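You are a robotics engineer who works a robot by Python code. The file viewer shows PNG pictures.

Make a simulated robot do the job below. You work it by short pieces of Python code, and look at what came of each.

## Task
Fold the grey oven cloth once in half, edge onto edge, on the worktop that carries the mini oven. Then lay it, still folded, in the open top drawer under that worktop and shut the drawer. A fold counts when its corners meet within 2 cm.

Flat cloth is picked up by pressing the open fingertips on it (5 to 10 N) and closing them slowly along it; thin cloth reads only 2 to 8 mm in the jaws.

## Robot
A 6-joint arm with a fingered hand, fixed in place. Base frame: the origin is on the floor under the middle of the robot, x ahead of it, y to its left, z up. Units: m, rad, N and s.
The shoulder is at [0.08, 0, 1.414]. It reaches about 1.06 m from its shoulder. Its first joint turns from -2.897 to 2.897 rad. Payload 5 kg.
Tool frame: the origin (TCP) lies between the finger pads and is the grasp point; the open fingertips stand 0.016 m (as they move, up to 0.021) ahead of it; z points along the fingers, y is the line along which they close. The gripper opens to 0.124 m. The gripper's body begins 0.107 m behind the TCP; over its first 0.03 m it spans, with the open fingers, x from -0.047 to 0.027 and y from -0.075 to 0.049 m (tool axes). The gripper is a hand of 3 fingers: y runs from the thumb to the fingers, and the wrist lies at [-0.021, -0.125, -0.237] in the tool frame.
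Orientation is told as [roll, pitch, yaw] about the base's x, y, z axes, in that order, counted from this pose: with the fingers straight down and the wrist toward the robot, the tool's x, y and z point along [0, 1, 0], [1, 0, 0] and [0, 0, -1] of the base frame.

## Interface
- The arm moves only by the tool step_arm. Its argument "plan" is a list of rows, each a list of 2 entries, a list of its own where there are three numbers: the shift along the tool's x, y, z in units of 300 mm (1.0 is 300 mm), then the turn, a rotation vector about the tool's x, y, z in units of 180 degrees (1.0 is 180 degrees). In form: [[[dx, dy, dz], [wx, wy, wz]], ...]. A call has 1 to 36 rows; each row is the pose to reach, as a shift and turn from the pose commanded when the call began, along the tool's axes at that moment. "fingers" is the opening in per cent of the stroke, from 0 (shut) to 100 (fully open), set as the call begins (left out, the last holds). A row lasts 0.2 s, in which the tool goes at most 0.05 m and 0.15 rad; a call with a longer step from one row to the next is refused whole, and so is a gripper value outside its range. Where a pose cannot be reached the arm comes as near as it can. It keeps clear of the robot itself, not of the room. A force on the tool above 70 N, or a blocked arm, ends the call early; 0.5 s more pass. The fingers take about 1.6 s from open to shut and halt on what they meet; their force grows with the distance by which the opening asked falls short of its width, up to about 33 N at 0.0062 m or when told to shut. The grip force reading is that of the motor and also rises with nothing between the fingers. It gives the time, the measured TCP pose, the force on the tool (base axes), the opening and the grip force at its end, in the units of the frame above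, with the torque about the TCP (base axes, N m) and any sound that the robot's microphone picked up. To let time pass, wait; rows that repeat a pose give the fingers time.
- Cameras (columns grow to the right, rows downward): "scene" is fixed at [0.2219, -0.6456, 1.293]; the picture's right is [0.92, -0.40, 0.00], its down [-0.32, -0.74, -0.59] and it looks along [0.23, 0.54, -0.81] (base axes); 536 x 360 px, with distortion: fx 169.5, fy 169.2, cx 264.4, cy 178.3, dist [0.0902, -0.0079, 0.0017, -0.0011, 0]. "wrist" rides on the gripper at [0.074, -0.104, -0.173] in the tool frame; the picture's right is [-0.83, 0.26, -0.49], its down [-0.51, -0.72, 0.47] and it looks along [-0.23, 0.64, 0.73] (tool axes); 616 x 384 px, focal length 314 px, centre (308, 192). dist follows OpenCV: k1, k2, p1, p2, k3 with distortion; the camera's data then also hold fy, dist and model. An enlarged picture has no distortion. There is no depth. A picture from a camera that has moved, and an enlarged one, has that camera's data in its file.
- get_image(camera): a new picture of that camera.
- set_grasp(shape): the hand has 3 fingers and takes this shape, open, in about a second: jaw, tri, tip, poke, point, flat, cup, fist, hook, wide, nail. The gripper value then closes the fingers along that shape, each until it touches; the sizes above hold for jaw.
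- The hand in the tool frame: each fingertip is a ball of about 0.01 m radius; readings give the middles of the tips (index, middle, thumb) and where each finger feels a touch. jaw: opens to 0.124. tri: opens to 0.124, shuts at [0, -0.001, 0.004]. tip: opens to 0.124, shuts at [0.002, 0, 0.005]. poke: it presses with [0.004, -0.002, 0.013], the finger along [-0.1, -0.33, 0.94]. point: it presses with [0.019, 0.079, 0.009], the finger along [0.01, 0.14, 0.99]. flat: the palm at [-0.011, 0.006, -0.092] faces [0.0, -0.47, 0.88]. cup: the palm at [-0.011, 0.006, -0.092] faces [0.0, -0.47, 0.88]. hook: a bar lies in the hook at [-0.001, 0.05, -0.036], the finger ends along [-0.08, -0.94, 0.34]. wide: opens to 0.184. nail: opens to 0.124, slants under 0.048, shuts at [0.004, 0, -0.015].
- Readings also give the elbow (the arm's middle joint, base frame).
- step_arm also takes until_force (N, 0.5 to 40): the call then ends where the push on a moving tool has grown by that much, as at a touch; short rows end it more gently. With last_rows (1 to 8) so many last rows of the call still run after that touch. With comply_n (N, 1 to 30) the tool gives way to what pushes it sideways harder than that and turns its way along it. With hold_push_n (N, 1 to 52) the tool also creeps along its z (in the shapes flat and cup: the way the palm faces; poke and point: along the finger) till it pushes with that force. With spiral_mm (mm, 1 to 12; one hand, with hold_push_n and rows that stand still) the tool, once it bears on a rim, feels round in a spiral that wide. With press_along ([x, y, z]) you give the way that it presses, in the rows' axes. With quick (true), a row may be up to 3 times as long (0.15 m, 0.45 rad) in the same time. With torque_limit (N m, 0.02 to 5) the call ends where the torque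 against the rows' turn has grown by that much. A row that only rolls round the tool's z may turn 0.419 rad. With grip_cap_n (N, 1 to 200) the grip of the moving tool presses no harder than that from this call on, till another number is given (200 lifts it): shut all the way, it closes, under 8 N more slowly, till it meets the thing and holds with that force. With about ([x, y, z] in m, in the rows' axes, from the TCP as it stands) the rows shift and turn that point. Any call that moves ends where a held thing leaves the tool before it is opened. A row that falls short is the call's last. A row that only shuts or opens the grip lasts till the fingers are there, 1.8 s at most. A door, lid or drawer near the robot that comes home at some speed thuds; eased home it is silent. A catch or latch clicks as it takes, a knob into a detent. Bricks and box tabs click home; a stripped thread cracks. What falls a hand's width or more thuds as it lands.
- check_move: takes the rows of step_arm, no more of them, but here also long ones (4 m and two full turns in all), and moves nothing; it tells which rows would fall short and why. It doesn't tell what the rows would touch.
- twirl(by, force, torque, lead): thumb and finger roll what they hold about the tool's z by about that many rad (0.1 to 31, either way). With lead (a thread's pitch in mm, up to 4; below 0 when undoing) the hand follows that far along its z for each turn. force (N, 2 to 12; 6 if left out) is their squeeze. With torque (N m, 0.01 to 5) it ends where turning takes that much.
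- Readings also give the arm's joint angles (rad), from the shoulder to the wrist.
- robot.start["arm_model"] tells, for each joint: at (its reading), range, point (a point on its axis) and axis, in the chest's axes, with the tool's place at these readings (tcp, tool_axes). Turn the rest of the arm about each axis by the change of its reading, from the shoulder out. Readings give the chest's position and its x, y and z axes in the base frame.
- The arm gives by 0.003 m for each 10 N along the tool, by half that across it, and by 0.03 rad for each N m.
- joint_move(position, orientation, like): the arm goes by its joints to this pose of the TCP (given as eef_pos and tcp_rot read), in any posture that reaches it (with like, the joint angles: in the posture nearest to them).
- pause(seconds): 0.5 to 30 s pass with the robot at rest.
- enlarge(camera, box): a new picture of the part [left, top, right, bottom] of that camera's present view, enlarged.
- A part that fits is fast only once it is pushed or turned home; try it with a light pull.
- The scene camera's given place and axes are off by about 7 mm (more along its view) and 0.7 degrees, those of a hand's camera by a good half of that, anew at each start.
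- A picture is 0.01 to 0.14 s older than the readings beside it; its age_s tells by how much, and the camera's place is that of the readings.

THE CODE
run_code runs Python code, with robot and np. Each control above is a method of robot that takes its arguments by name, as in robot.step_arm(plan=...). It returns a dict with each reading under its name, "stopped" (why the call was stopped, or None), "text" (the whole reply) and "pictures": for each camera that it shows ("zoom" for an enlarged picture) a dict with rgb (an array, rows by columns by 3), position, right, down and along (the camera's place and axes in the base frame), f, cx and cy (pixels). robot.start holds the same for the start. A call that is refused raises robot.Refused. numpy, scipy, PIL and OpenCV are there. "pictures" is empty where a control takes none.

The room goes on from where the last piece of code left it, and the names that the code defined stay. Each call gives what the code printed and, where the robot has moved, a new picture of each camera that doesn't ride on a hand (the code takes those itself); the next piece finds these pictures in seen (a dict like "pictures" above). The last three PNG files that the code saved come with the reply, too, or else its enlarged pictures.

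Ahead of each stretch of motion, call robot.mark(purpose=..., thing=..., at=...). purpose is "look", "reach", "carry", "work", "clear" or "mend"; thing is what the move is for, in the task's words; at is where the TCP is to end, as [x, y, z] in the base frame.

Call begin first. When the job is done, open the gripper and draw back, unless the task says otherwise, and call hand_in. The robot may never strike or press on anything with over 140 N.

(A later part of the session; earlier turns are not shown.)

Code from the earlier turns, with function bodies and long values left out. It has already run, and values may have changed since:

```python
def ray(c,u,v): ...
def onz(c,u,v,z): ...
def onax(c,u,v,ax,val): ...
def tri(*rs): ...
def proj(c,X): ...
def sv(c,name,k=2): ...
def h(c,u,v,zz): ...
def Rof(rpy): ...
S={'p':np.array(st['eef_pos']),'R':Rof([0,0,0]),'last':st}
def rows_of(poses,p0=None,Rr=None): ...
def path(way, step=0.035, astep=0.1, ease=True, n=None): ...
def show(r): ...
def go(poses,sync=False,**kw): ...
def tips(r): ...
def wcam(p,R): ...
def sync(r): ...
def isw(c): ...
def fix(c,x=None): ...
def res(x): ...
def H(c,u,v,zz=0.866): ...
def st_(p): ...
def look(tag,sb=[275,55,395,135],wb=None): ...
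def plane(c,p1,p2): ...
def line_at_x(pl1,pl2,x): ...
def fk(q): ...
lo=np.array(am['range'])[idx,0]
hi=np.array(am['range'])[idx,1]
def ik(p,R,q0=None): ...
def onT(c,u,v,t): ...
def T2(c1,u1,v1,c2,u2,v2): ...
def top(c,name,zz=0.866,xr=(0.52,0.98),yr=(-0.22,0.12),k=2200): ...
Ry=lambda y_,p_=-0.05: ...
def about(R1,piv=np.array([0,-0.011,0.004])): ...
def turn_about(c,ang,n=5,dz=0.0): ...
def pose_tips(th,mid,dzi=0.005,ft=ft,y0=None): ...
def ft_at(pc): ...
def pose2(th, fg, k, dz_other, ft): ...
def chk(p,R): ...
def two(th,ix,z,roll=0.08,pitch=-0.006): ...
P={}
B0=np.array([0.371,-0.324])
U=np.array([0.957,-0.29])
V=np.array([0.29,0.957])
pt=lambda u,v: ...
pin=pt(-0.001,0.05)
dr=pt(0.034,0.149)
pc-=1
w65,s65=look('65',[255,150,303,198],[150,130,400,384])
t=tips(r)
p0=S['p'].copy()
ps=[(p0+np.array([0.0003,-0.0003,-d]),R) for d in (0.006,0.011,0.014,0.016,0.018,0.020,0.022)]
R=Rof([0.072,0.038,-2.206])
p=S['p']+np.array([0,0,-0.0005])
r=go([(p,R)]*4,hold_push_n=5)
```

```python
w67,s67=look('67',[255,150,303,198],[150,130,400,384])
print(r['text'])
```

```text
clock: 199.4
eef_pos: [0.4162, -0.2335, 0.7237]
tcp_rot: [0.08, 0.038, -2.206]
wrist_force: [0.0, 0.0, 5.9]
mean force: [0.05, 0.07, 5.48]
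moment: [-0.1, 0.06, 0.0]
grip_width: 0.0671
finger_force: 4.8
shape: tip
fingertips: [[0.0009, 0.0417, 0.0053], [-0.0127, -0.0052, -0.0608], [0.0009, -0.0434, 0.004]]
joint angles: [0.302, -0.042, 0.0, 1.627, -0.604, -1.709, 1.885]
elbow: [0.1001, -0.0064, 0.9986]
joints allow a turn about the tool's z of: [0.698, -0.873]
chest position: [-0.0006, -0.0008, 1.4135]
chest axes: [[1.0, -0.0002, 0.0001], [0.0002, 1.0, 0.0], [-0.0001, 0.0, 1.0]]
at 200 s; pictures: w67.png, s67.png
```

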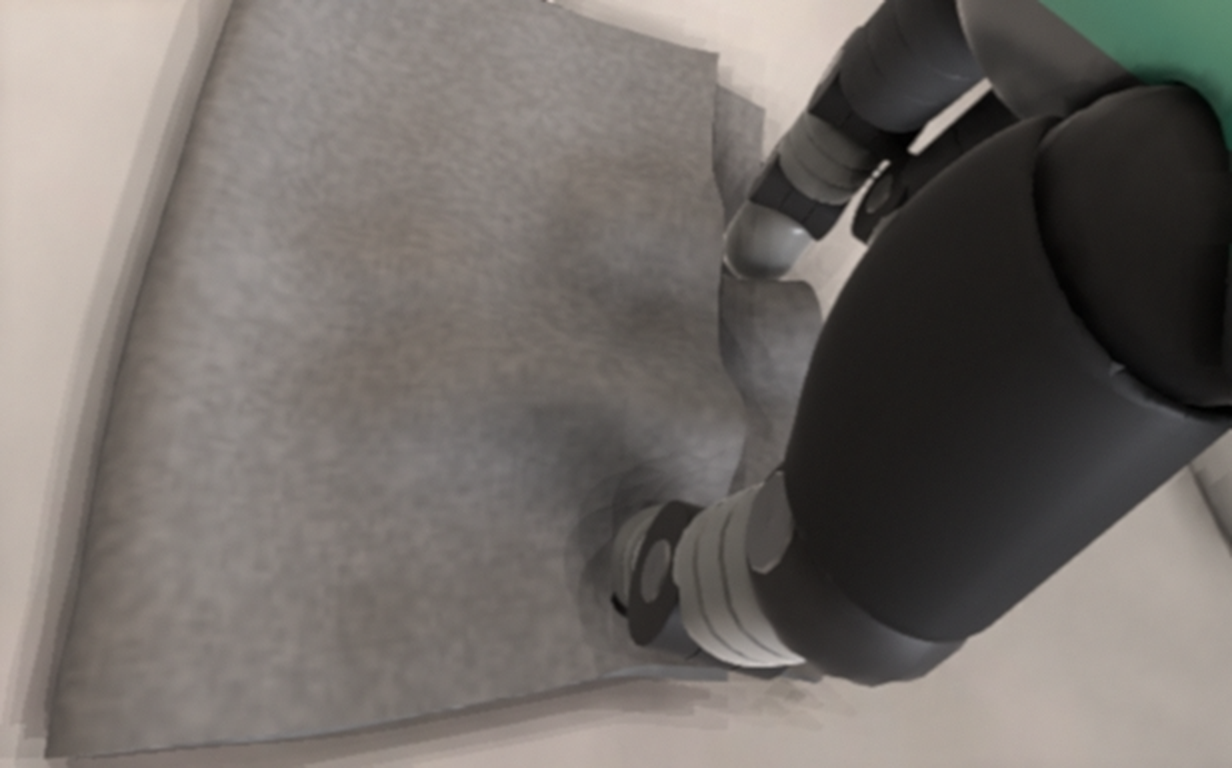

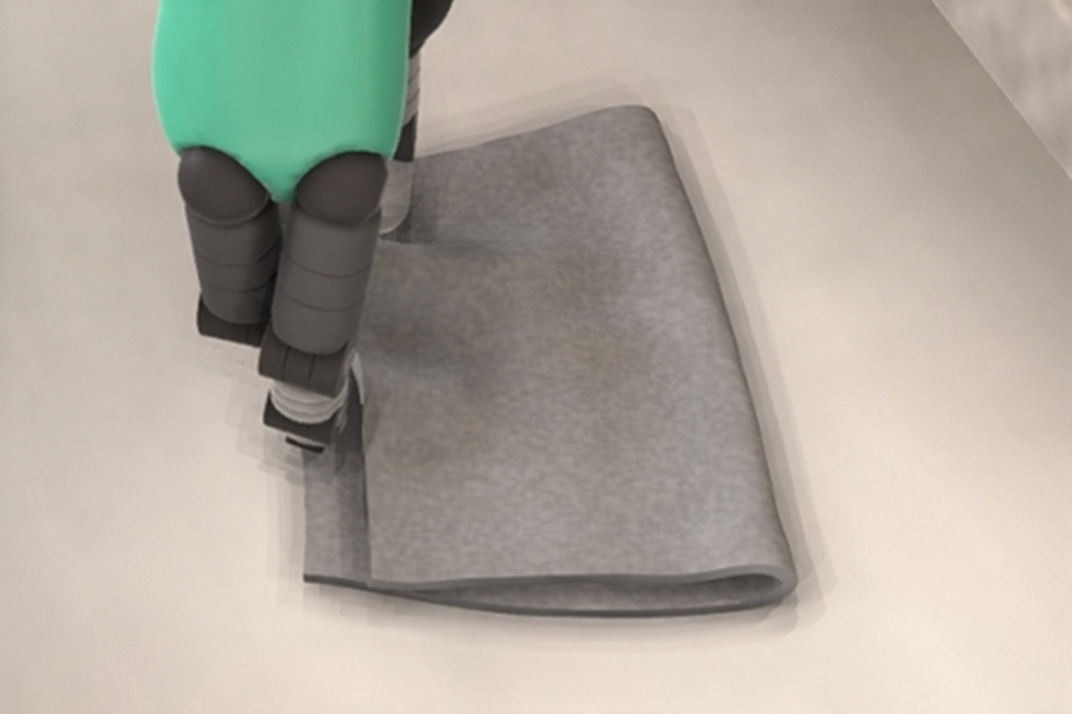

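```python
p0=S['p'].copy();p1=np.array([0.4175,-0.2262,p0[2]-0.0004]);y0=-2.206;y1=-2.152
ps=[]
for u,w_ in ((0.0,0.4),(0.5,0.85),(1,1),(1,1)):
    ps.append((p0+(p1-p0)*u,Rof([0.08,0.038+(0.026-0.038)*w_,y0+(y1-y0)*u])))
Rl=Rof([0.06,0.0,-2.08])
ps+=[(ps[-1][0]+np.array([0,0,0.02]),ps[-1][1]),(np.array([0.408,-0.226,0.768]),Rof([0.07,0.01,-2.11])),(np.array([0.396,-0.226,0.79]),Rl)]
print(robot.check_move(plan=rows_of(ps))['text'])
robot.mark(purpose='mend',thing='grey oven cloth',at=ps[-1][0].tolist())
r=go(ps,fingers=81,hold_push_n=5)
print(np.round(tips(r),4))
w68,s68=look('68',[255,150,303,198],[100,130,400,384])
```

```text
every row is in reach
fingertips at the last pose, as now bent (base frame): [[0.379, -0.26, 0.783], [0.384, -0.213, 0.852], [0.417, -0.191, 0.784]]
{'stopped': None, 'clock': 201.7, 'eef_pos': [0.3966, -0.2264, 0.7786], 'tcp_rot': [0.06, 0.005, -2.081], 'wrist_force': [-0.3, -0.9, -0.8], 'moment': [-0.06, -0.01, 0.0], 'grip_width': 0.099, 'finger_force': 0.1, 'shape': 'tip', 'fingertips': [[-0.0003, 0.0599, 0.0052], [-0.0136, -0.0041, -0.0563], [0.0, -0.0608, 0.0028]], 'joint angles': [0.283, -0.115, 0.0, 1.843, -0.653, -1.784, 1.695], 'elbow': [0.0719, 0.0048, 0.9947], "joints allow a turn about the tool's z of": [0.349, -0.524]}
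[[ 0.3674 -0.2787  0.7731]
 [ 0.3837 -0.2148  0.834 ]
 [ 0.4264 -0.1734  0.7761]]
at 202 s; pictures: scene, w68.png, s68.png
```

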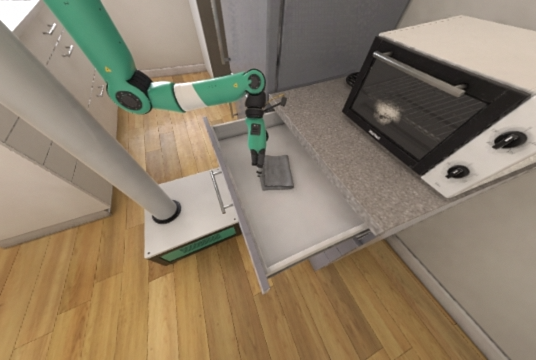

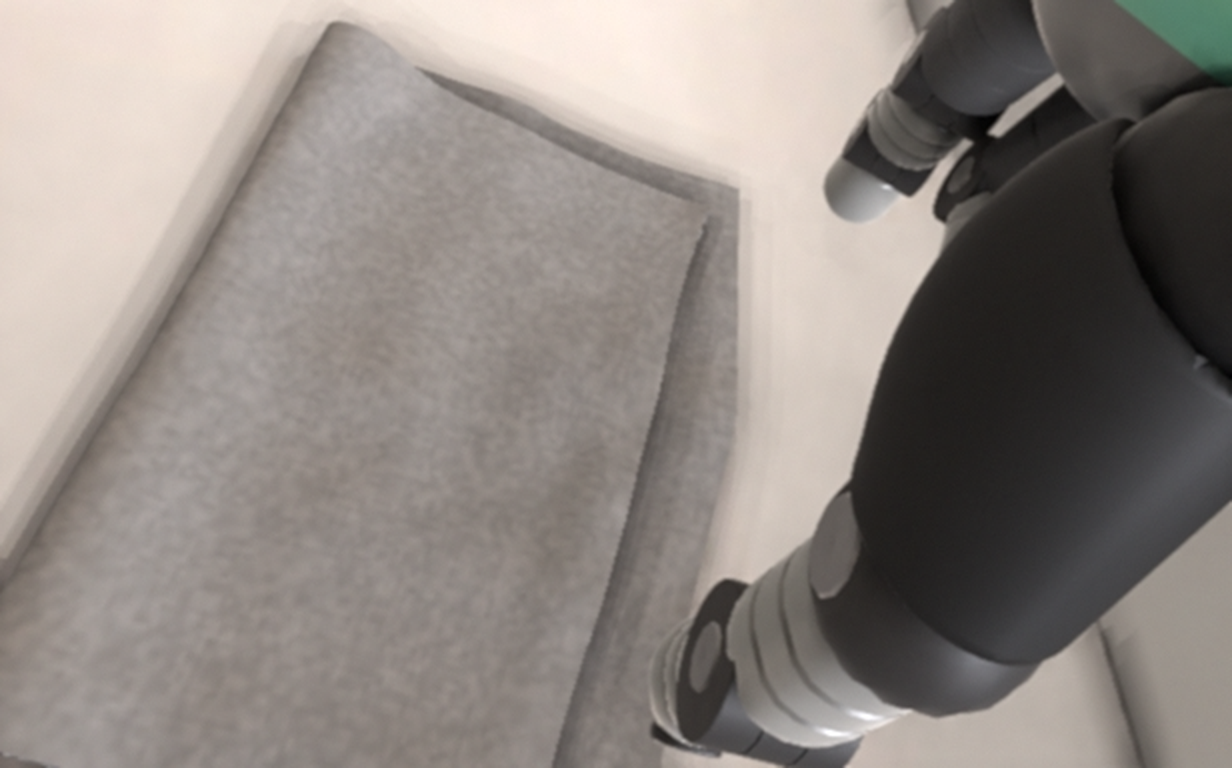

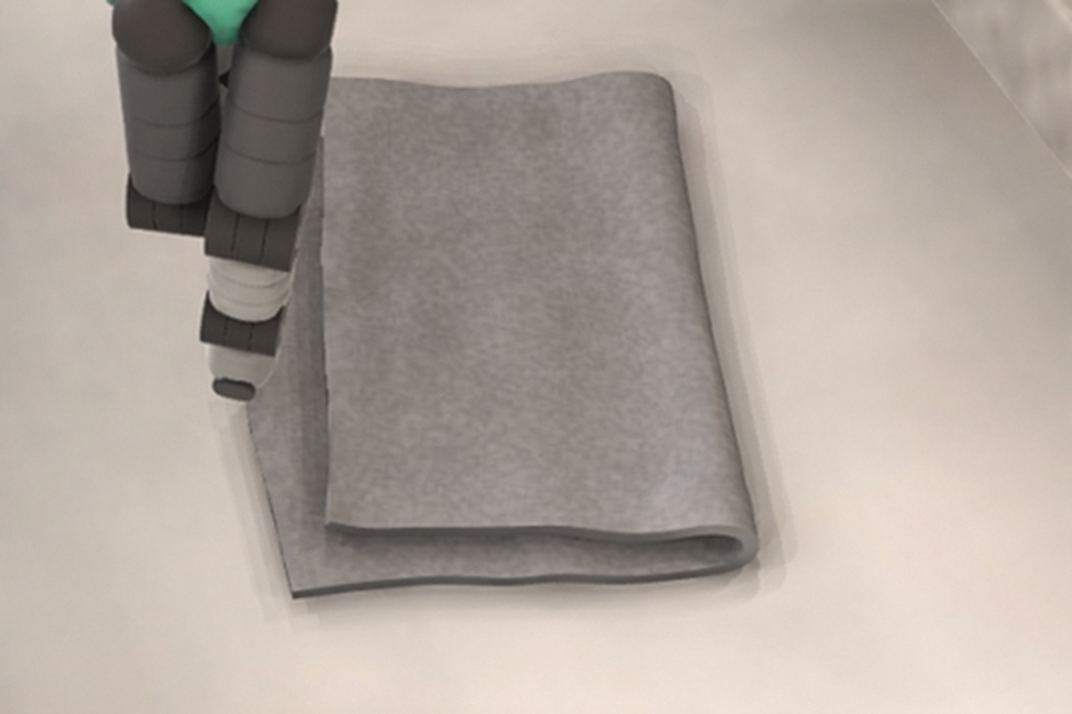

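```python
for nm,(a,b,c,d) in dict(B=(741,189,294,594),C=(707,208,329,521)).items():
    P[nm],e=T2(w68,a,b,s68,c,d);print(nm,np.round(P[nm],4),e)
print(P['C']-P['B'])
w69=robot.get_image(camera='wrist')['pictures']['wrist']
top(w69,'t69.png',0.709,(0.33,0.58),(-0.39,-0.11),3500);
top(s68,'t69s.png',0.707,(0.33,0.58),(-0.39,-0.11),3500);
```

```text
B [ 0.3664 -0.3148  0.7077] 0.0023
C [ 0.3834 -0.3016  0.716 ] 0.0031
[0.0169 0.0131 0.0083]
at 202 s; pictures: t69.png, t69s.png
```

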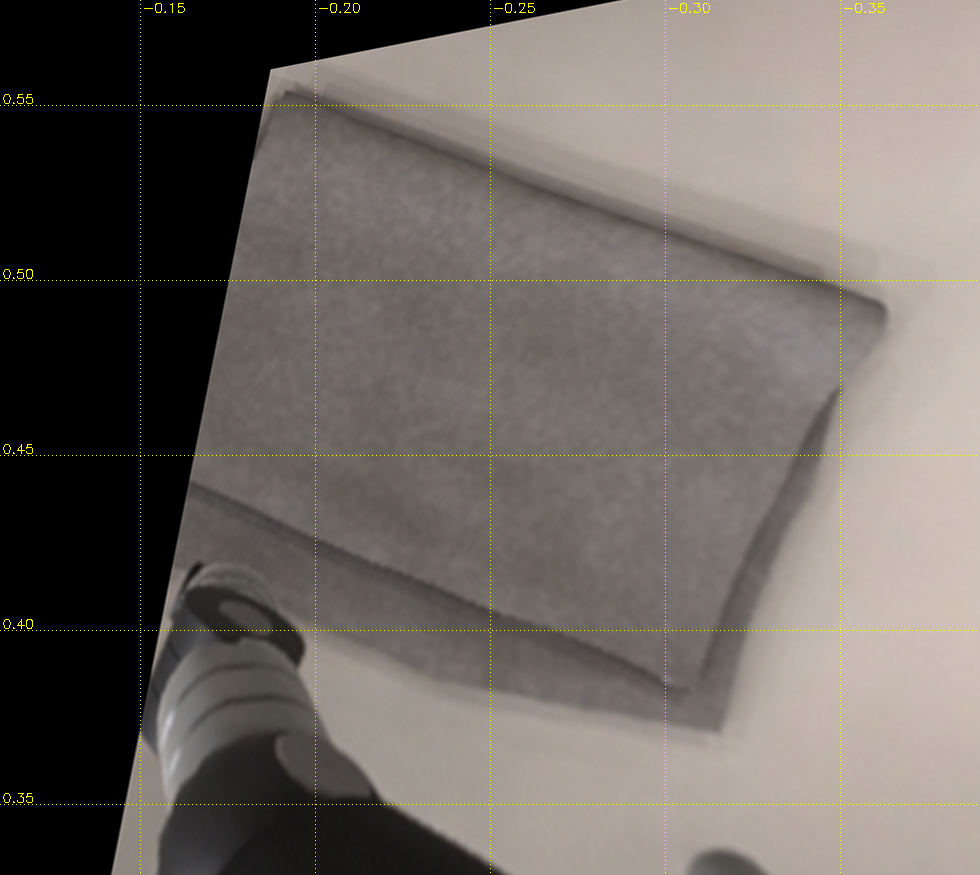

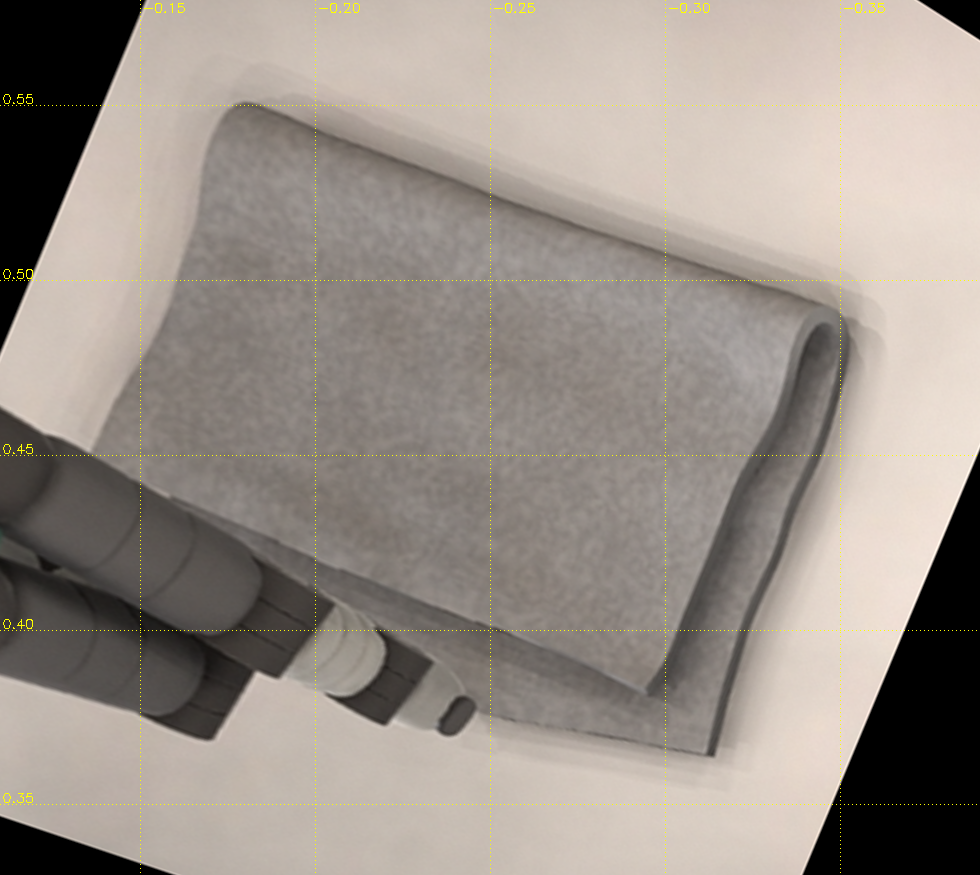

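```python
print(np.round(lo,3),np.round(hi,3))
for roll in (0.0,0.08,0.16):
    p,R,pc=two((0.453,-0.151),(0.400,-0.198),0.722,roll=roll,pitch=0)
    q,e=ik(p,R);print(roll,p,pc,q.round(2),round(e,4),wcam(p,R)['position'].round(3),fk(q)[2][3].round(3))
    print(robot.check_move(plan=rows_of([(p+np.array([0,0,0.04]),R),(p,R)]))['text'])
```

```text
[-2.862 -1.152  0.035 -2.862 -2.007 -3.002] [2.862 2.164 2.566 2.862 0.96  3.002]
0.0 [ 0.4265 -0.1745  0.722 ] 39.555761944073375 [ 0.17  0.06  0.    1.5  -0.53 -1.95  2.14] 0.0 [ 0.554 -0.16   0.895] [ 0.144 -0.012  1.002]
would fall short: row 1 (row 1: joint 5 at its end (1 is at the shoulder); short by 0.008 m and 0.052 rad; another posture of the arm reaches the last pose)
fingertips at the last pose, as now bent (base frame): [[0.382, -0.214, 0.716], [0.421, -0.161, 0.778], [0.472, -0.133, 0.718]]
0.08 [ 0.4265 -0.1745  0.722 ] 39.555761944073375 [ 0.15  0.03  0.    1.54 -0.56 -1.91  2.2 ] 0.0 [ 0.544 -0.15   0.9  ] [ 0.129 -0.008  1.   ]
every row is in reach
fingertips at the last pose, as now bent (base frame): [[0.382, -0.214, 0.716], [0.418, -0.158, 0.777], [0.472, -0.134, 0.718]]
0.16 [ 0.4265 -0.1745  0.722 ] 39.555761944073375 [ 0.12 -0.01  0.    1.56 -0.59 -1.87  2.27] 0.0 [ 0.535 -0.139  0.905] [ 0.116 -0.005  0.998]
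every row is in reach
fingertips at the last pose, as now bent (base frame): [[0.382, -0.214, 0.716], [0.415, -0.155, 0.775], [0.472, -0.134, 0.718]]
at 202 s; pictures: scene
```

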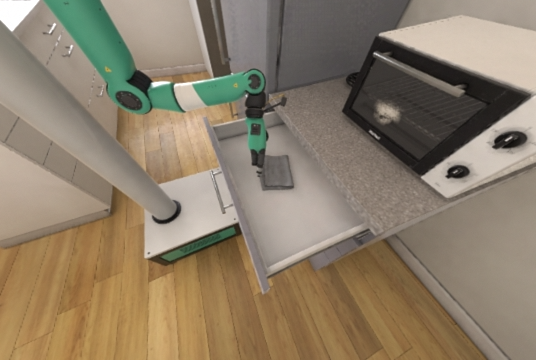

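```python
pts=dict(A=(0.4165,-0.154,0.709),D=(0.452,-0.144,0.718))
p=np.array([0.408,-0.170,0.768]);R=Rof([0.13,0,-2.32])
c=wcam(p,R);print({k:np.round(2*proj(c,v)) for k,v in pts.items()},'thumb',2*proj(c,p+R@np.array([0,-0.035,0.004])))
ps=path([(p,R)],n=5)
t_=robot.check_move(plan=rows_of(ps))['text'];print(t_)
assert t_.startswith('every')
robot.mark(purpose='mend',thing='grey oven cloth',at=[0.4265,-0.1745,0.722])
r=go(ps,fingers=40)
print(np.round(tips(r),4))
w70,s70=look('70',[255,145,303,193],[130,150,380,384])
```

```text
{'A': array([567., 610.]), 'D': array([497., 669.])} thumb [591.4391 612.4008]
every row is in reach
fingertips at the last pose, as now bent (base frame): [[0.368, -0.214, 0.762], [0.396, -0.153, 0.822], [0.45, -0.125, 0.764]]
{'stopped': None, 'clock': 203.2, 'eef_pos': [0.4073, -0.1699, 0.767], 'tcp_rot': [0.131, -0.006, -2.321], 'wrist_force': [0.4, -0.8, -0.8], 'moment': [0.03, 0.0, 0.0], 'grip_width': 0.0476, 'finger_force': 0.0, 'shape': 'tip', 'fingertips': [[0.0017, 0.0305, 0.0046], [-0.0134, -0.0051, -0.0577], [0.0002, -0.0352, 0.0028]], 'joint angles': [0.112, -0.075, 0.0, 1.761, -0.634, -1.944, 2.093], 'elbow': [0.0874, 0.0009, 0.997], "joints allow a turn about the tool's z of": [0.0, -0.698]}
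[[ 0.3882 -0.1938  0.7628]
 [ 0.3958 -0.1517  0.8224]
 [ 0.4317 -0.1445  0.764 ]]
at 203 s; pictures: scene, w70.png, s70.png
```

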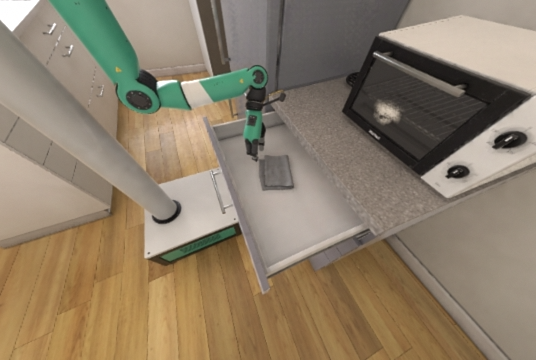

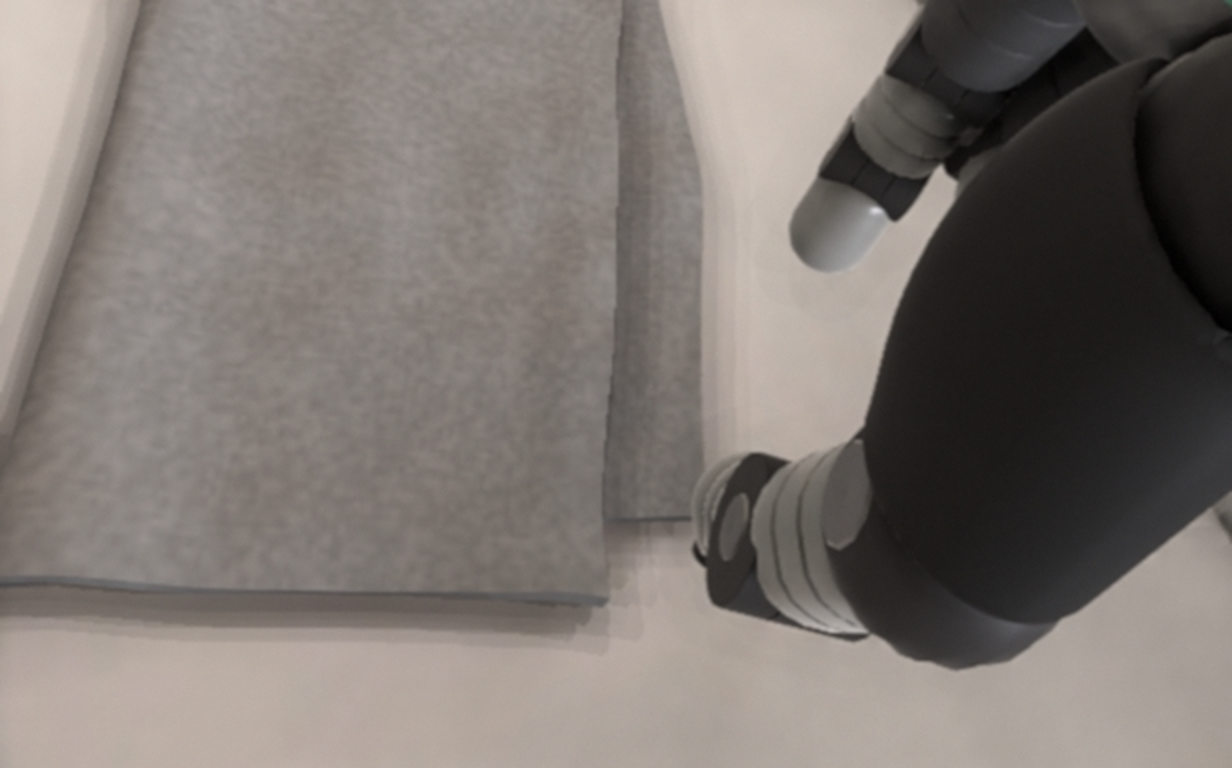

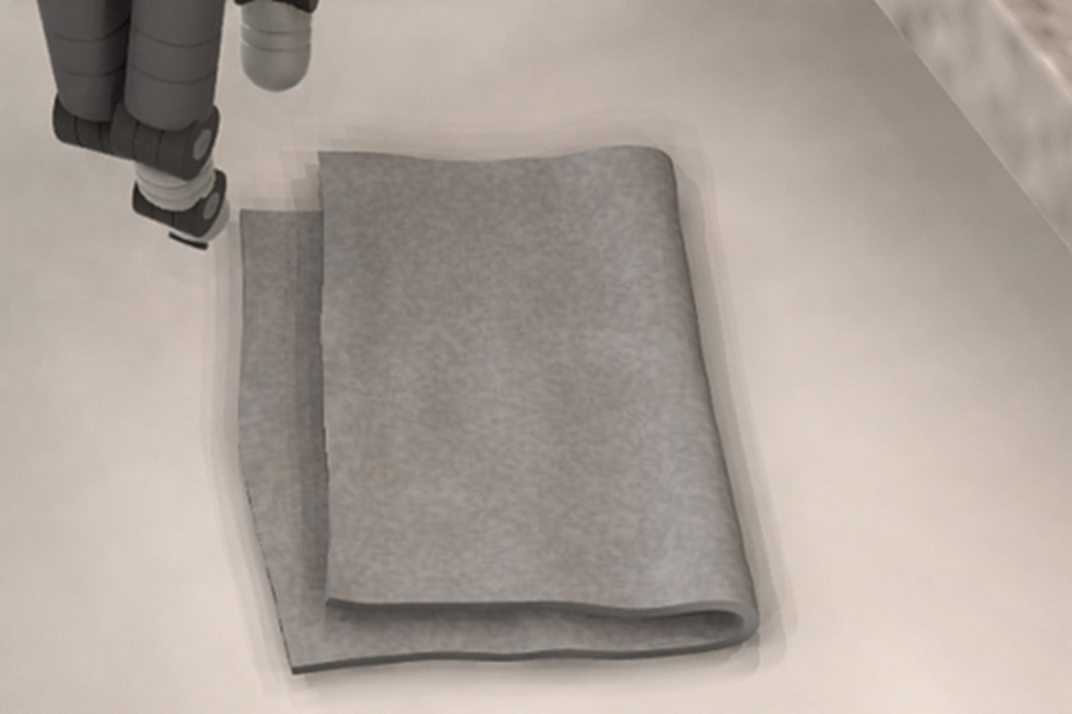

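```python
for nm,(a,b,c,d) in dict(D=(608,599,319,152),A=(702,517,240,210)).items():
    P[nm],e=T2(w70,a,b,s70,c,d);print(nm,np.round(P[nm],4),e)
for nm,(a,b,z) in dict(A=(702,517,0.709),A2=(610,518,0.709),D=(608,599,0.718),Dl=(300,590,0.716),e1=(702,350,0.709),e2=(703,250,0.709),e3=(701,170,0.709),t1=(612,350,0.718),t2=(616,200,0.718)).items(): print(nm,np.round(H(w70,a,b,z),4))
t=tips(r);print('index px',2*proj(fix(w70),t[0]))
top(w70,'t70.png',0.709,(0.36,0.56),(-0.28,-0.10),4500);
```

```text
D [ 0.4463 -0.1444  0.715 ] 0.0029
A [ 0.4166 -0.1526  0.708 ] 0.0038
A [ 0.4204 -0.1546  0.709 ]
A2 [ 0.4408 -0.162   0.709 ]
D [ 0.4497 -0.1458  0.718 ]
Dl [ 0.5034 -0.1696  0.716 ]
e1 [ 0.404  -0.1923  0.709 ]
e2 [ 0.3924 -0.2186  0.709 ]
e3 [ 0.3828 -0.2422  0.709 ]
t1 [ 0.4298 -0.1964  0.718 ]
t2 [ 0.4144 -0.2344  0.718 ]
index px [837.8371 233.2496]
at 203 s; pictures: t70.png
```

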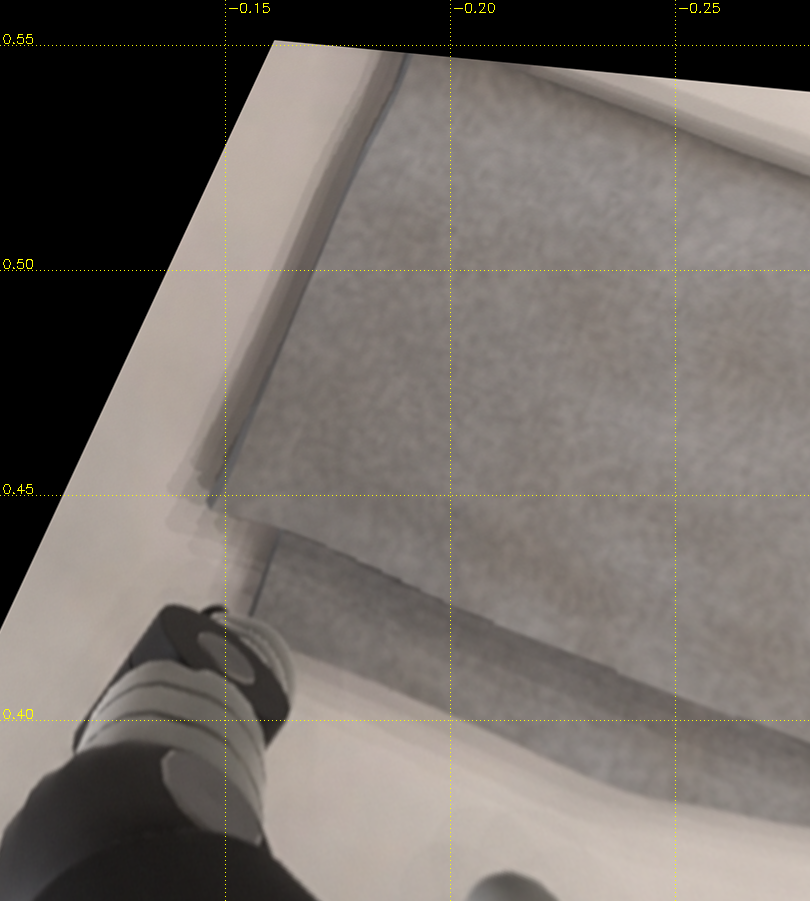

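```python
thD=np.array([0.452,-0.1521]);pinA=np.array([0.4089,-0.1873])
p,R,_=two(thD,pinA,0.738,roll=0.14,pitch=-0.003)
p[:2]-=(R@np.array([0.0007,-0.001,0.004]))[:2]
ps=path([(p+np.array([-0.003,0,0.012]),R),(p,R)],n=5)
t_=robot.check_move(plan=rows_of(ps))['text'];print(p,t_,wcam(p-np.array([0,0,0.016]),R)['position'])
assert t_.startswith('every')
r=go(ps,fingers=29)
print(np.round(tips(r),4))
w71,s71=look('71',[255,145,303,193],[200,190,380,370])
```

```text
[ 0.4289 -0.1694  0.738 ] every row is in reach
fingertips at the last pose, as now bent (base frame): [[0.406, -0.19, 0.732], [0.419, -0.15, 0.793], [0.456, -0.147, 0.734]] [ 0.5413 -0.1407  0.9034]
{'stopped': None, 'clock': 204.7, 'eef_pos': [0.4297, -0.1685, 0.7372], 'tcp_rot': [0.14, -0.006, -2.453], 'wrist_force': [-0.4, 0.1, 0.1], 'moment': [0.01, 0.03, 0.01], 'grip_width': 0.0373, 'finger_force': 0.1, 'shape': 'tip', 'fingertips': [[0.0006, 0.0283, 0.0045], [-0.0125, -0.0039, -0.0574], [0.0, -0.0296, 0.0034]], 'joint angles': [0.113, 0.017, 0.0, 1.58, -0.583, -1.941, 2.267], 'elbow': [0.1232, -0.0024, 0.9991], "joints allow a turn about the tool's z of": [0.175, -1.047]}
[[ 0.4086 -0.1874  0.733 ]
 [ 0.42   -0.1501  0.7923]
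 [ 0.4528 -0.1501  0.7337]]
at 205 s; pictures: scene, w71.png, s71.png
```

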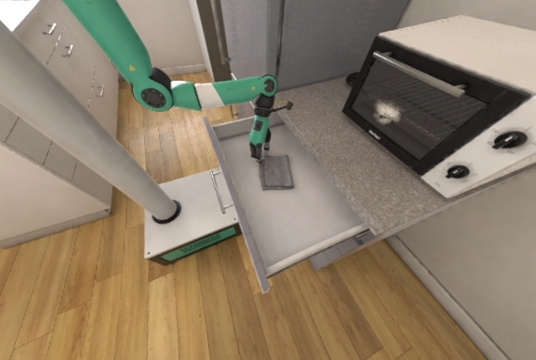

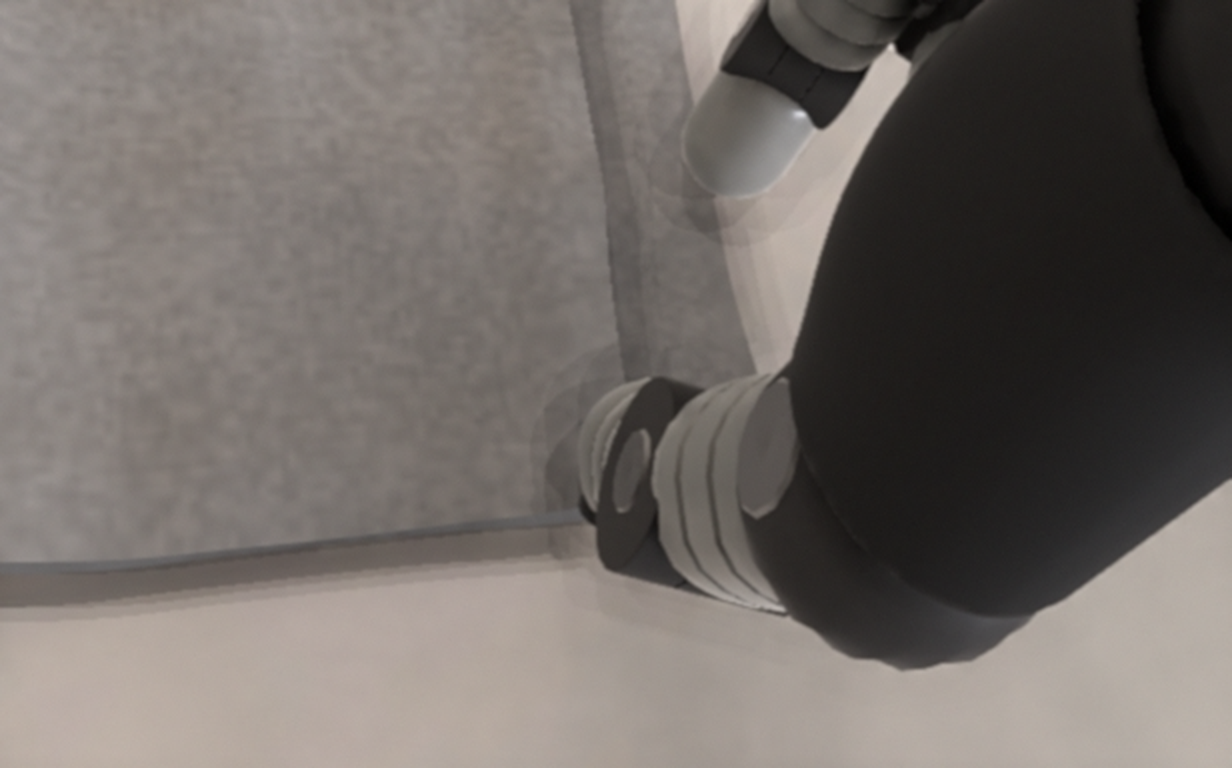

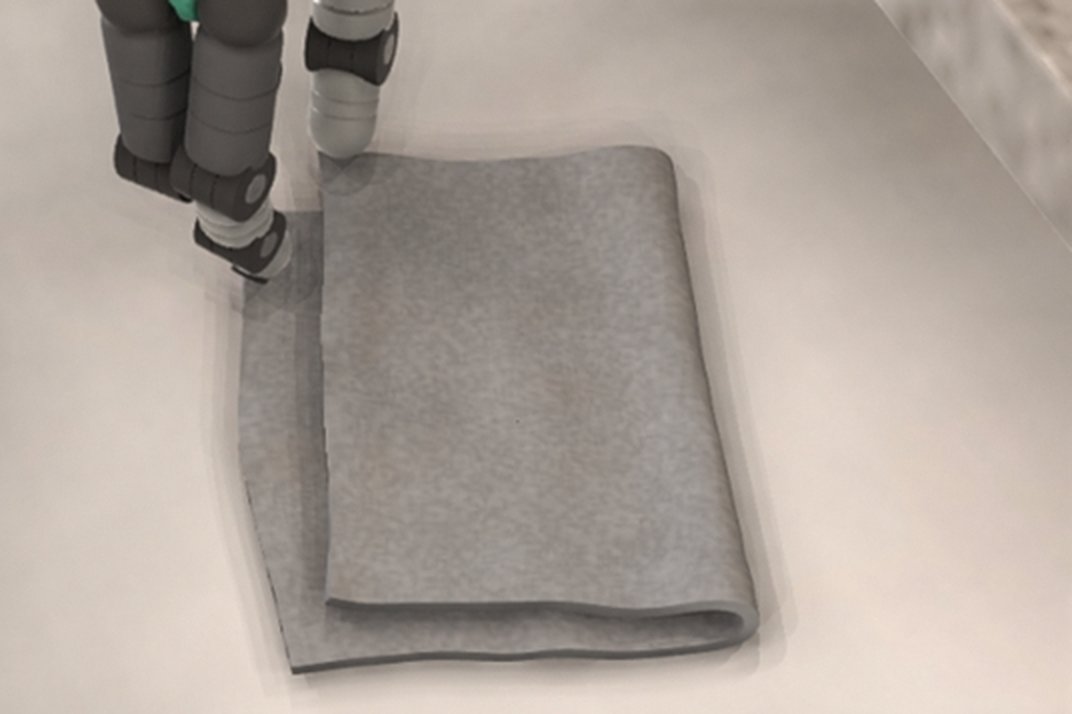

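```python
R=S['R'];p0=S['p'].copy()
ps=[(p0+np.array([-0.0003,-0.0012,-d]),R) for d in (0.006,0.011,0.014,0.0155,0.017,0.0185)]
r=go(ps,until_force=3.5)
print(np.round(tips(r),4))
w72,s72=look('72',[255,145,303,193],[200,190,380,370])
```

```text
{'stopped': "stopped in row 6: the force on the tool changed by as much as was asked; the commanded pose now lies on the row's line, as far along as the tool got", 'clock': 206.5, 'eef_pos': [0.4289, -0.1709, 0.723], 'tcp_rot': [0.14, -0.005, -2.452], 'wrist_force': [0.2, -0.8, 4.0], 'moment': [0.01, -0.01, 0.03], 'grip_width': 0.0315, 'finger_force': 0.0, 'shape': 'tip', 'fingertips': [[0.0015, 0.0276, 0.0062], [-0.0125, -0.0039, -0.0574], [0.0002, -0.0282, 0.0036]], 'joint angles': [0.117, 0.019, 0.0, 1.536, -0.576, -1.904, 2.288], 'elbow': [0.1274, -0.0051, 1.0009], "joints allow a turn about the tool's z of": [0.349, -1.047], 'stopped in row 6': "the force on the tool changed by as much as was asked; the commanded pose now lies on the row's line, as far along as the tool got"}
[[ 0.4091 -0.1903  0.7172]
 [ 0.4192 -0.1525  0.7781]
 [ 0.4511 -0.1535  0.7193]]
at 206 s; pictures: scene, w72.png, s72.png
```

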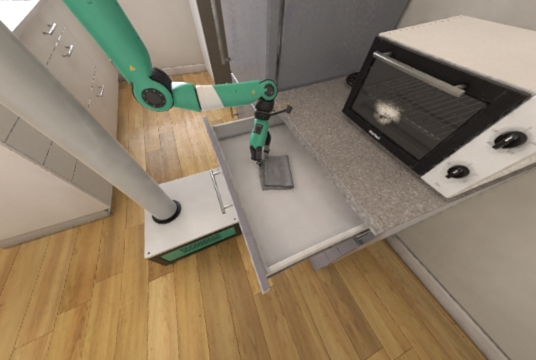

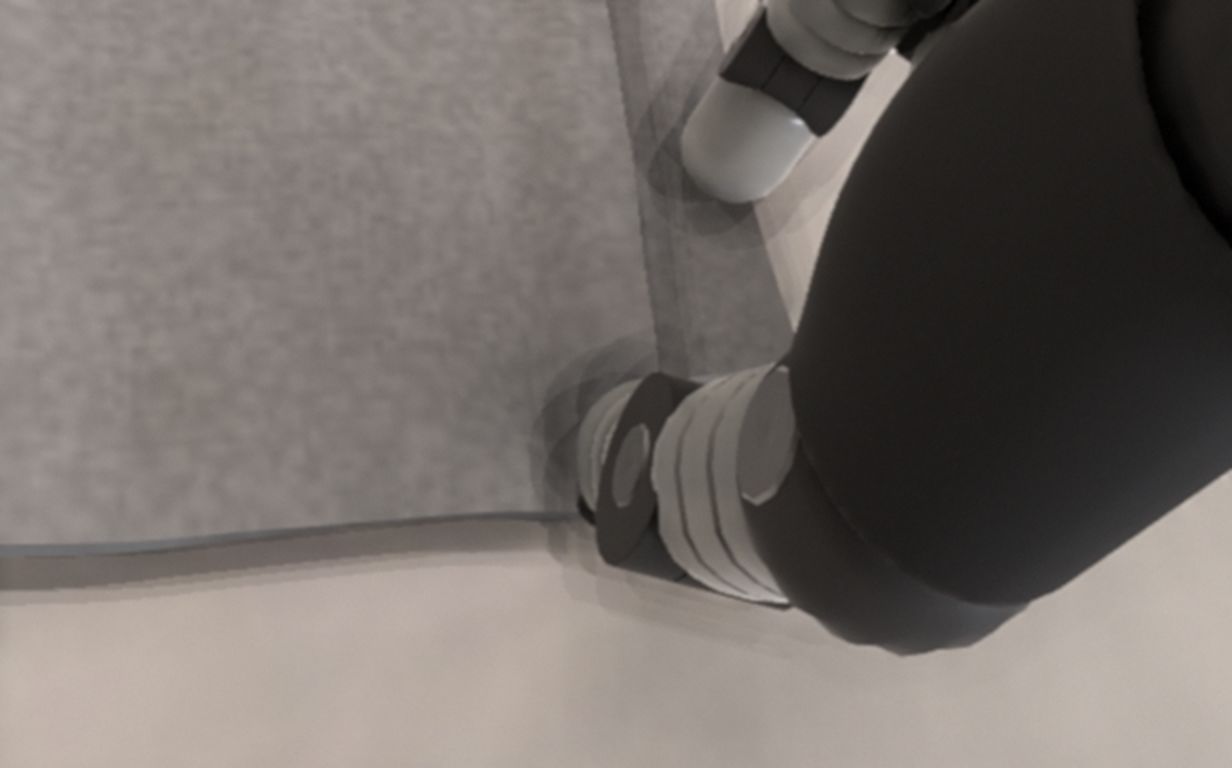

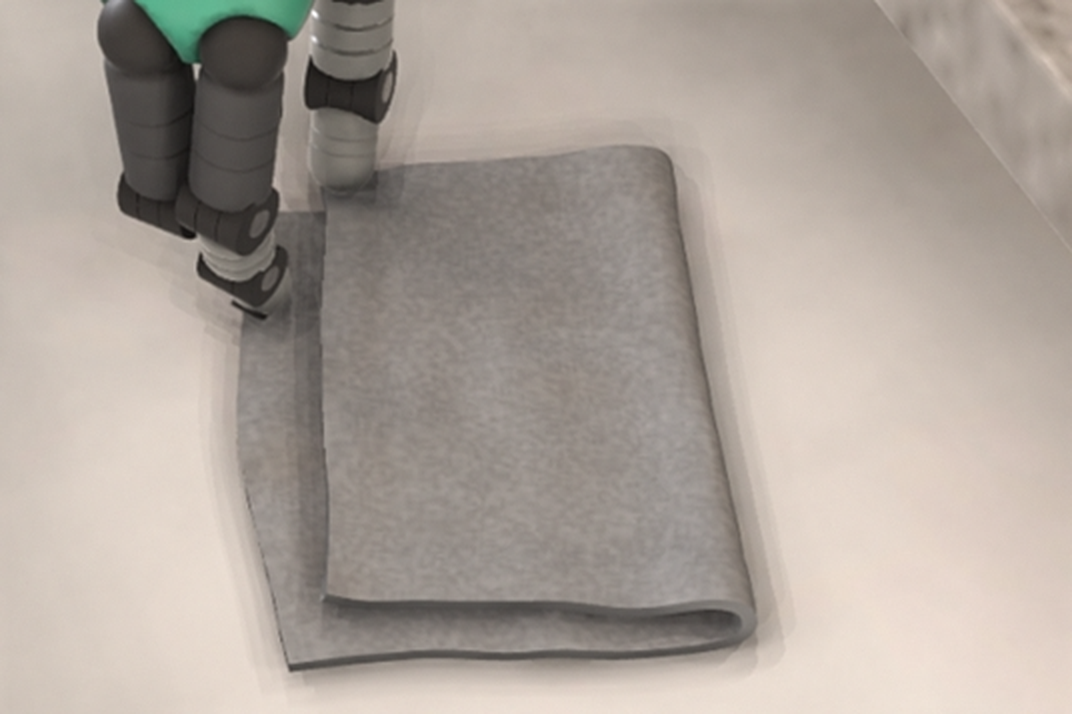

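```python
def about_pin(r,dyaw,dhalf,dpitch=0.0,dz=0.0,extra=0.0):
    p=np.array(r['eef_pos']);e=np.array(r['tcp_rot']);ft=np.array(r['fingertips'][0])
    pin=p+Rof(e)@ft
    R=Rof(e+np.array([0,dpitch,dyaw]));ft2=ft-np.array([0,dhalf,0])
    return pin+np.array([0,0,dz])+R@np.array([0,extra,0])-R@ft2,R
p,R=about_pin(r,0.135,0.0037,0.008,0.0,0.001)
print(p-S['p'])
robot.mark(purpose='mend',thing='grey oven cloth',at=[0.42,-0.172,0.723])
r=go([(p,R)],fingers=23,sync=True)
print(np.round(tips(r),4))
w73,s73=look('73',[255,145,303,193],[200,190,380,370])
```

```text
[-0.006  -0.001   0.0002]
{'stopped': None, 'clock': 207.2, 'eef_pos': [0.422, -0.1702, 0.7225], 'tcp_rot': [0.138, -0.004, -2.318], 'wrist_force': [0.8, -0.6, 0.1], 'moment': [0.0, -0.01, 0.01], 'grip_width': 0.0264, 'finger_force': 6.7, 'shape': 'tip', 'fingertips': [[0.0036, 0.0113, 0.0017], [-0.0123, -0.0052, -0.0626], [0.0014, -0.0147, 0.0]], 'joint angles': [0.105, -0.038, 0.0, 1.599, -0.607, -1.84, 2.178], 'elbow': [0.1055, -0.0039, 0.9958], "joints allow a turn about the tool's z of": [0.524, -0.873]}
[[ 0.4171 -0.1811  0.7214]
 [ 0.4104 -0.1521  0.7828]
 [ 0.433  -0.1604  0.7226]]
at 208 s; pictures: scene, w73.png, s73.png
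```

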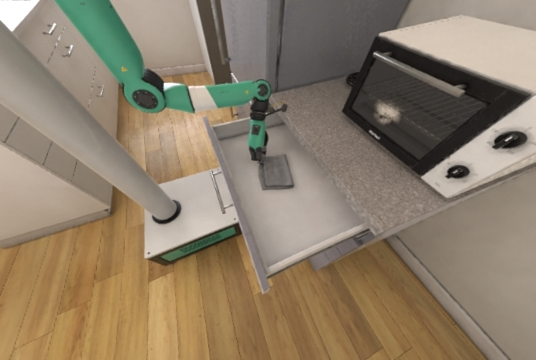

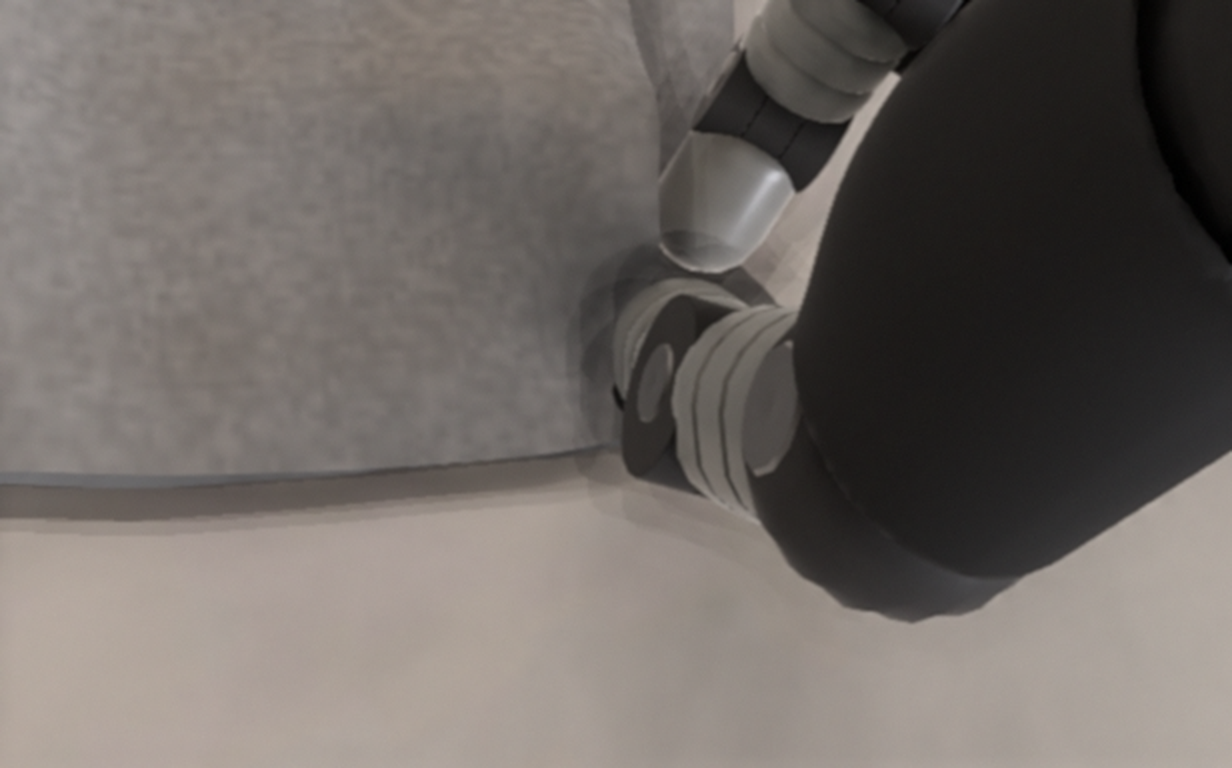

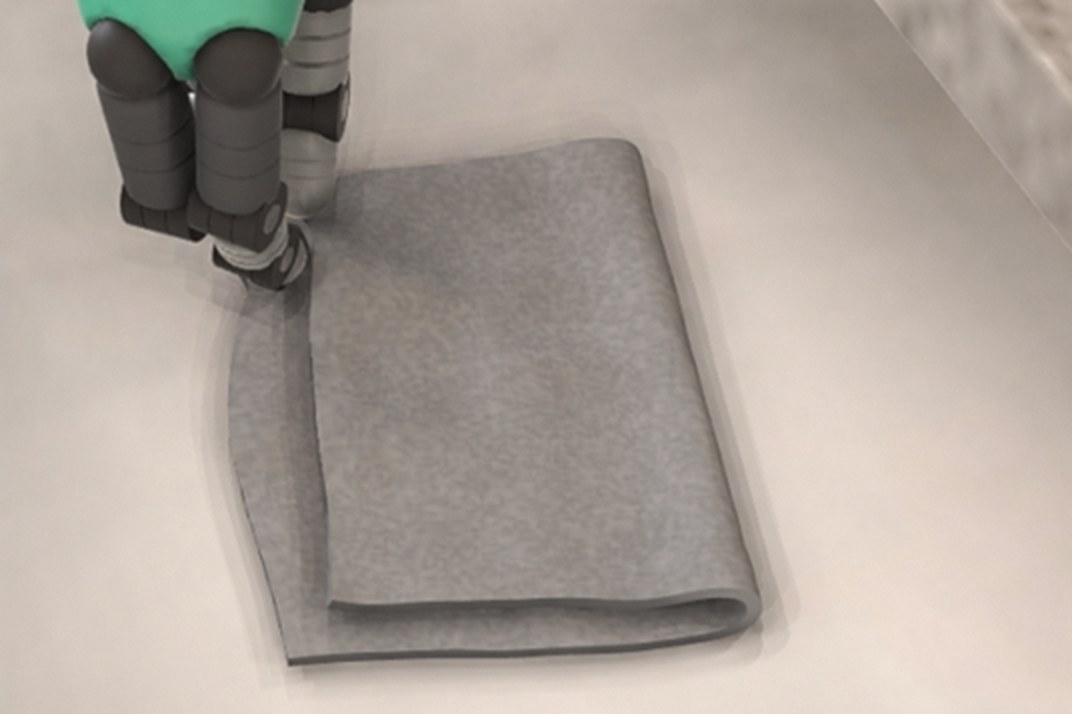

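```python
w74,s74=look('74',[257,152,279,170],[270,225,340,305])
```

```text
at 208 s; pictures: w74.png, s74.png
```

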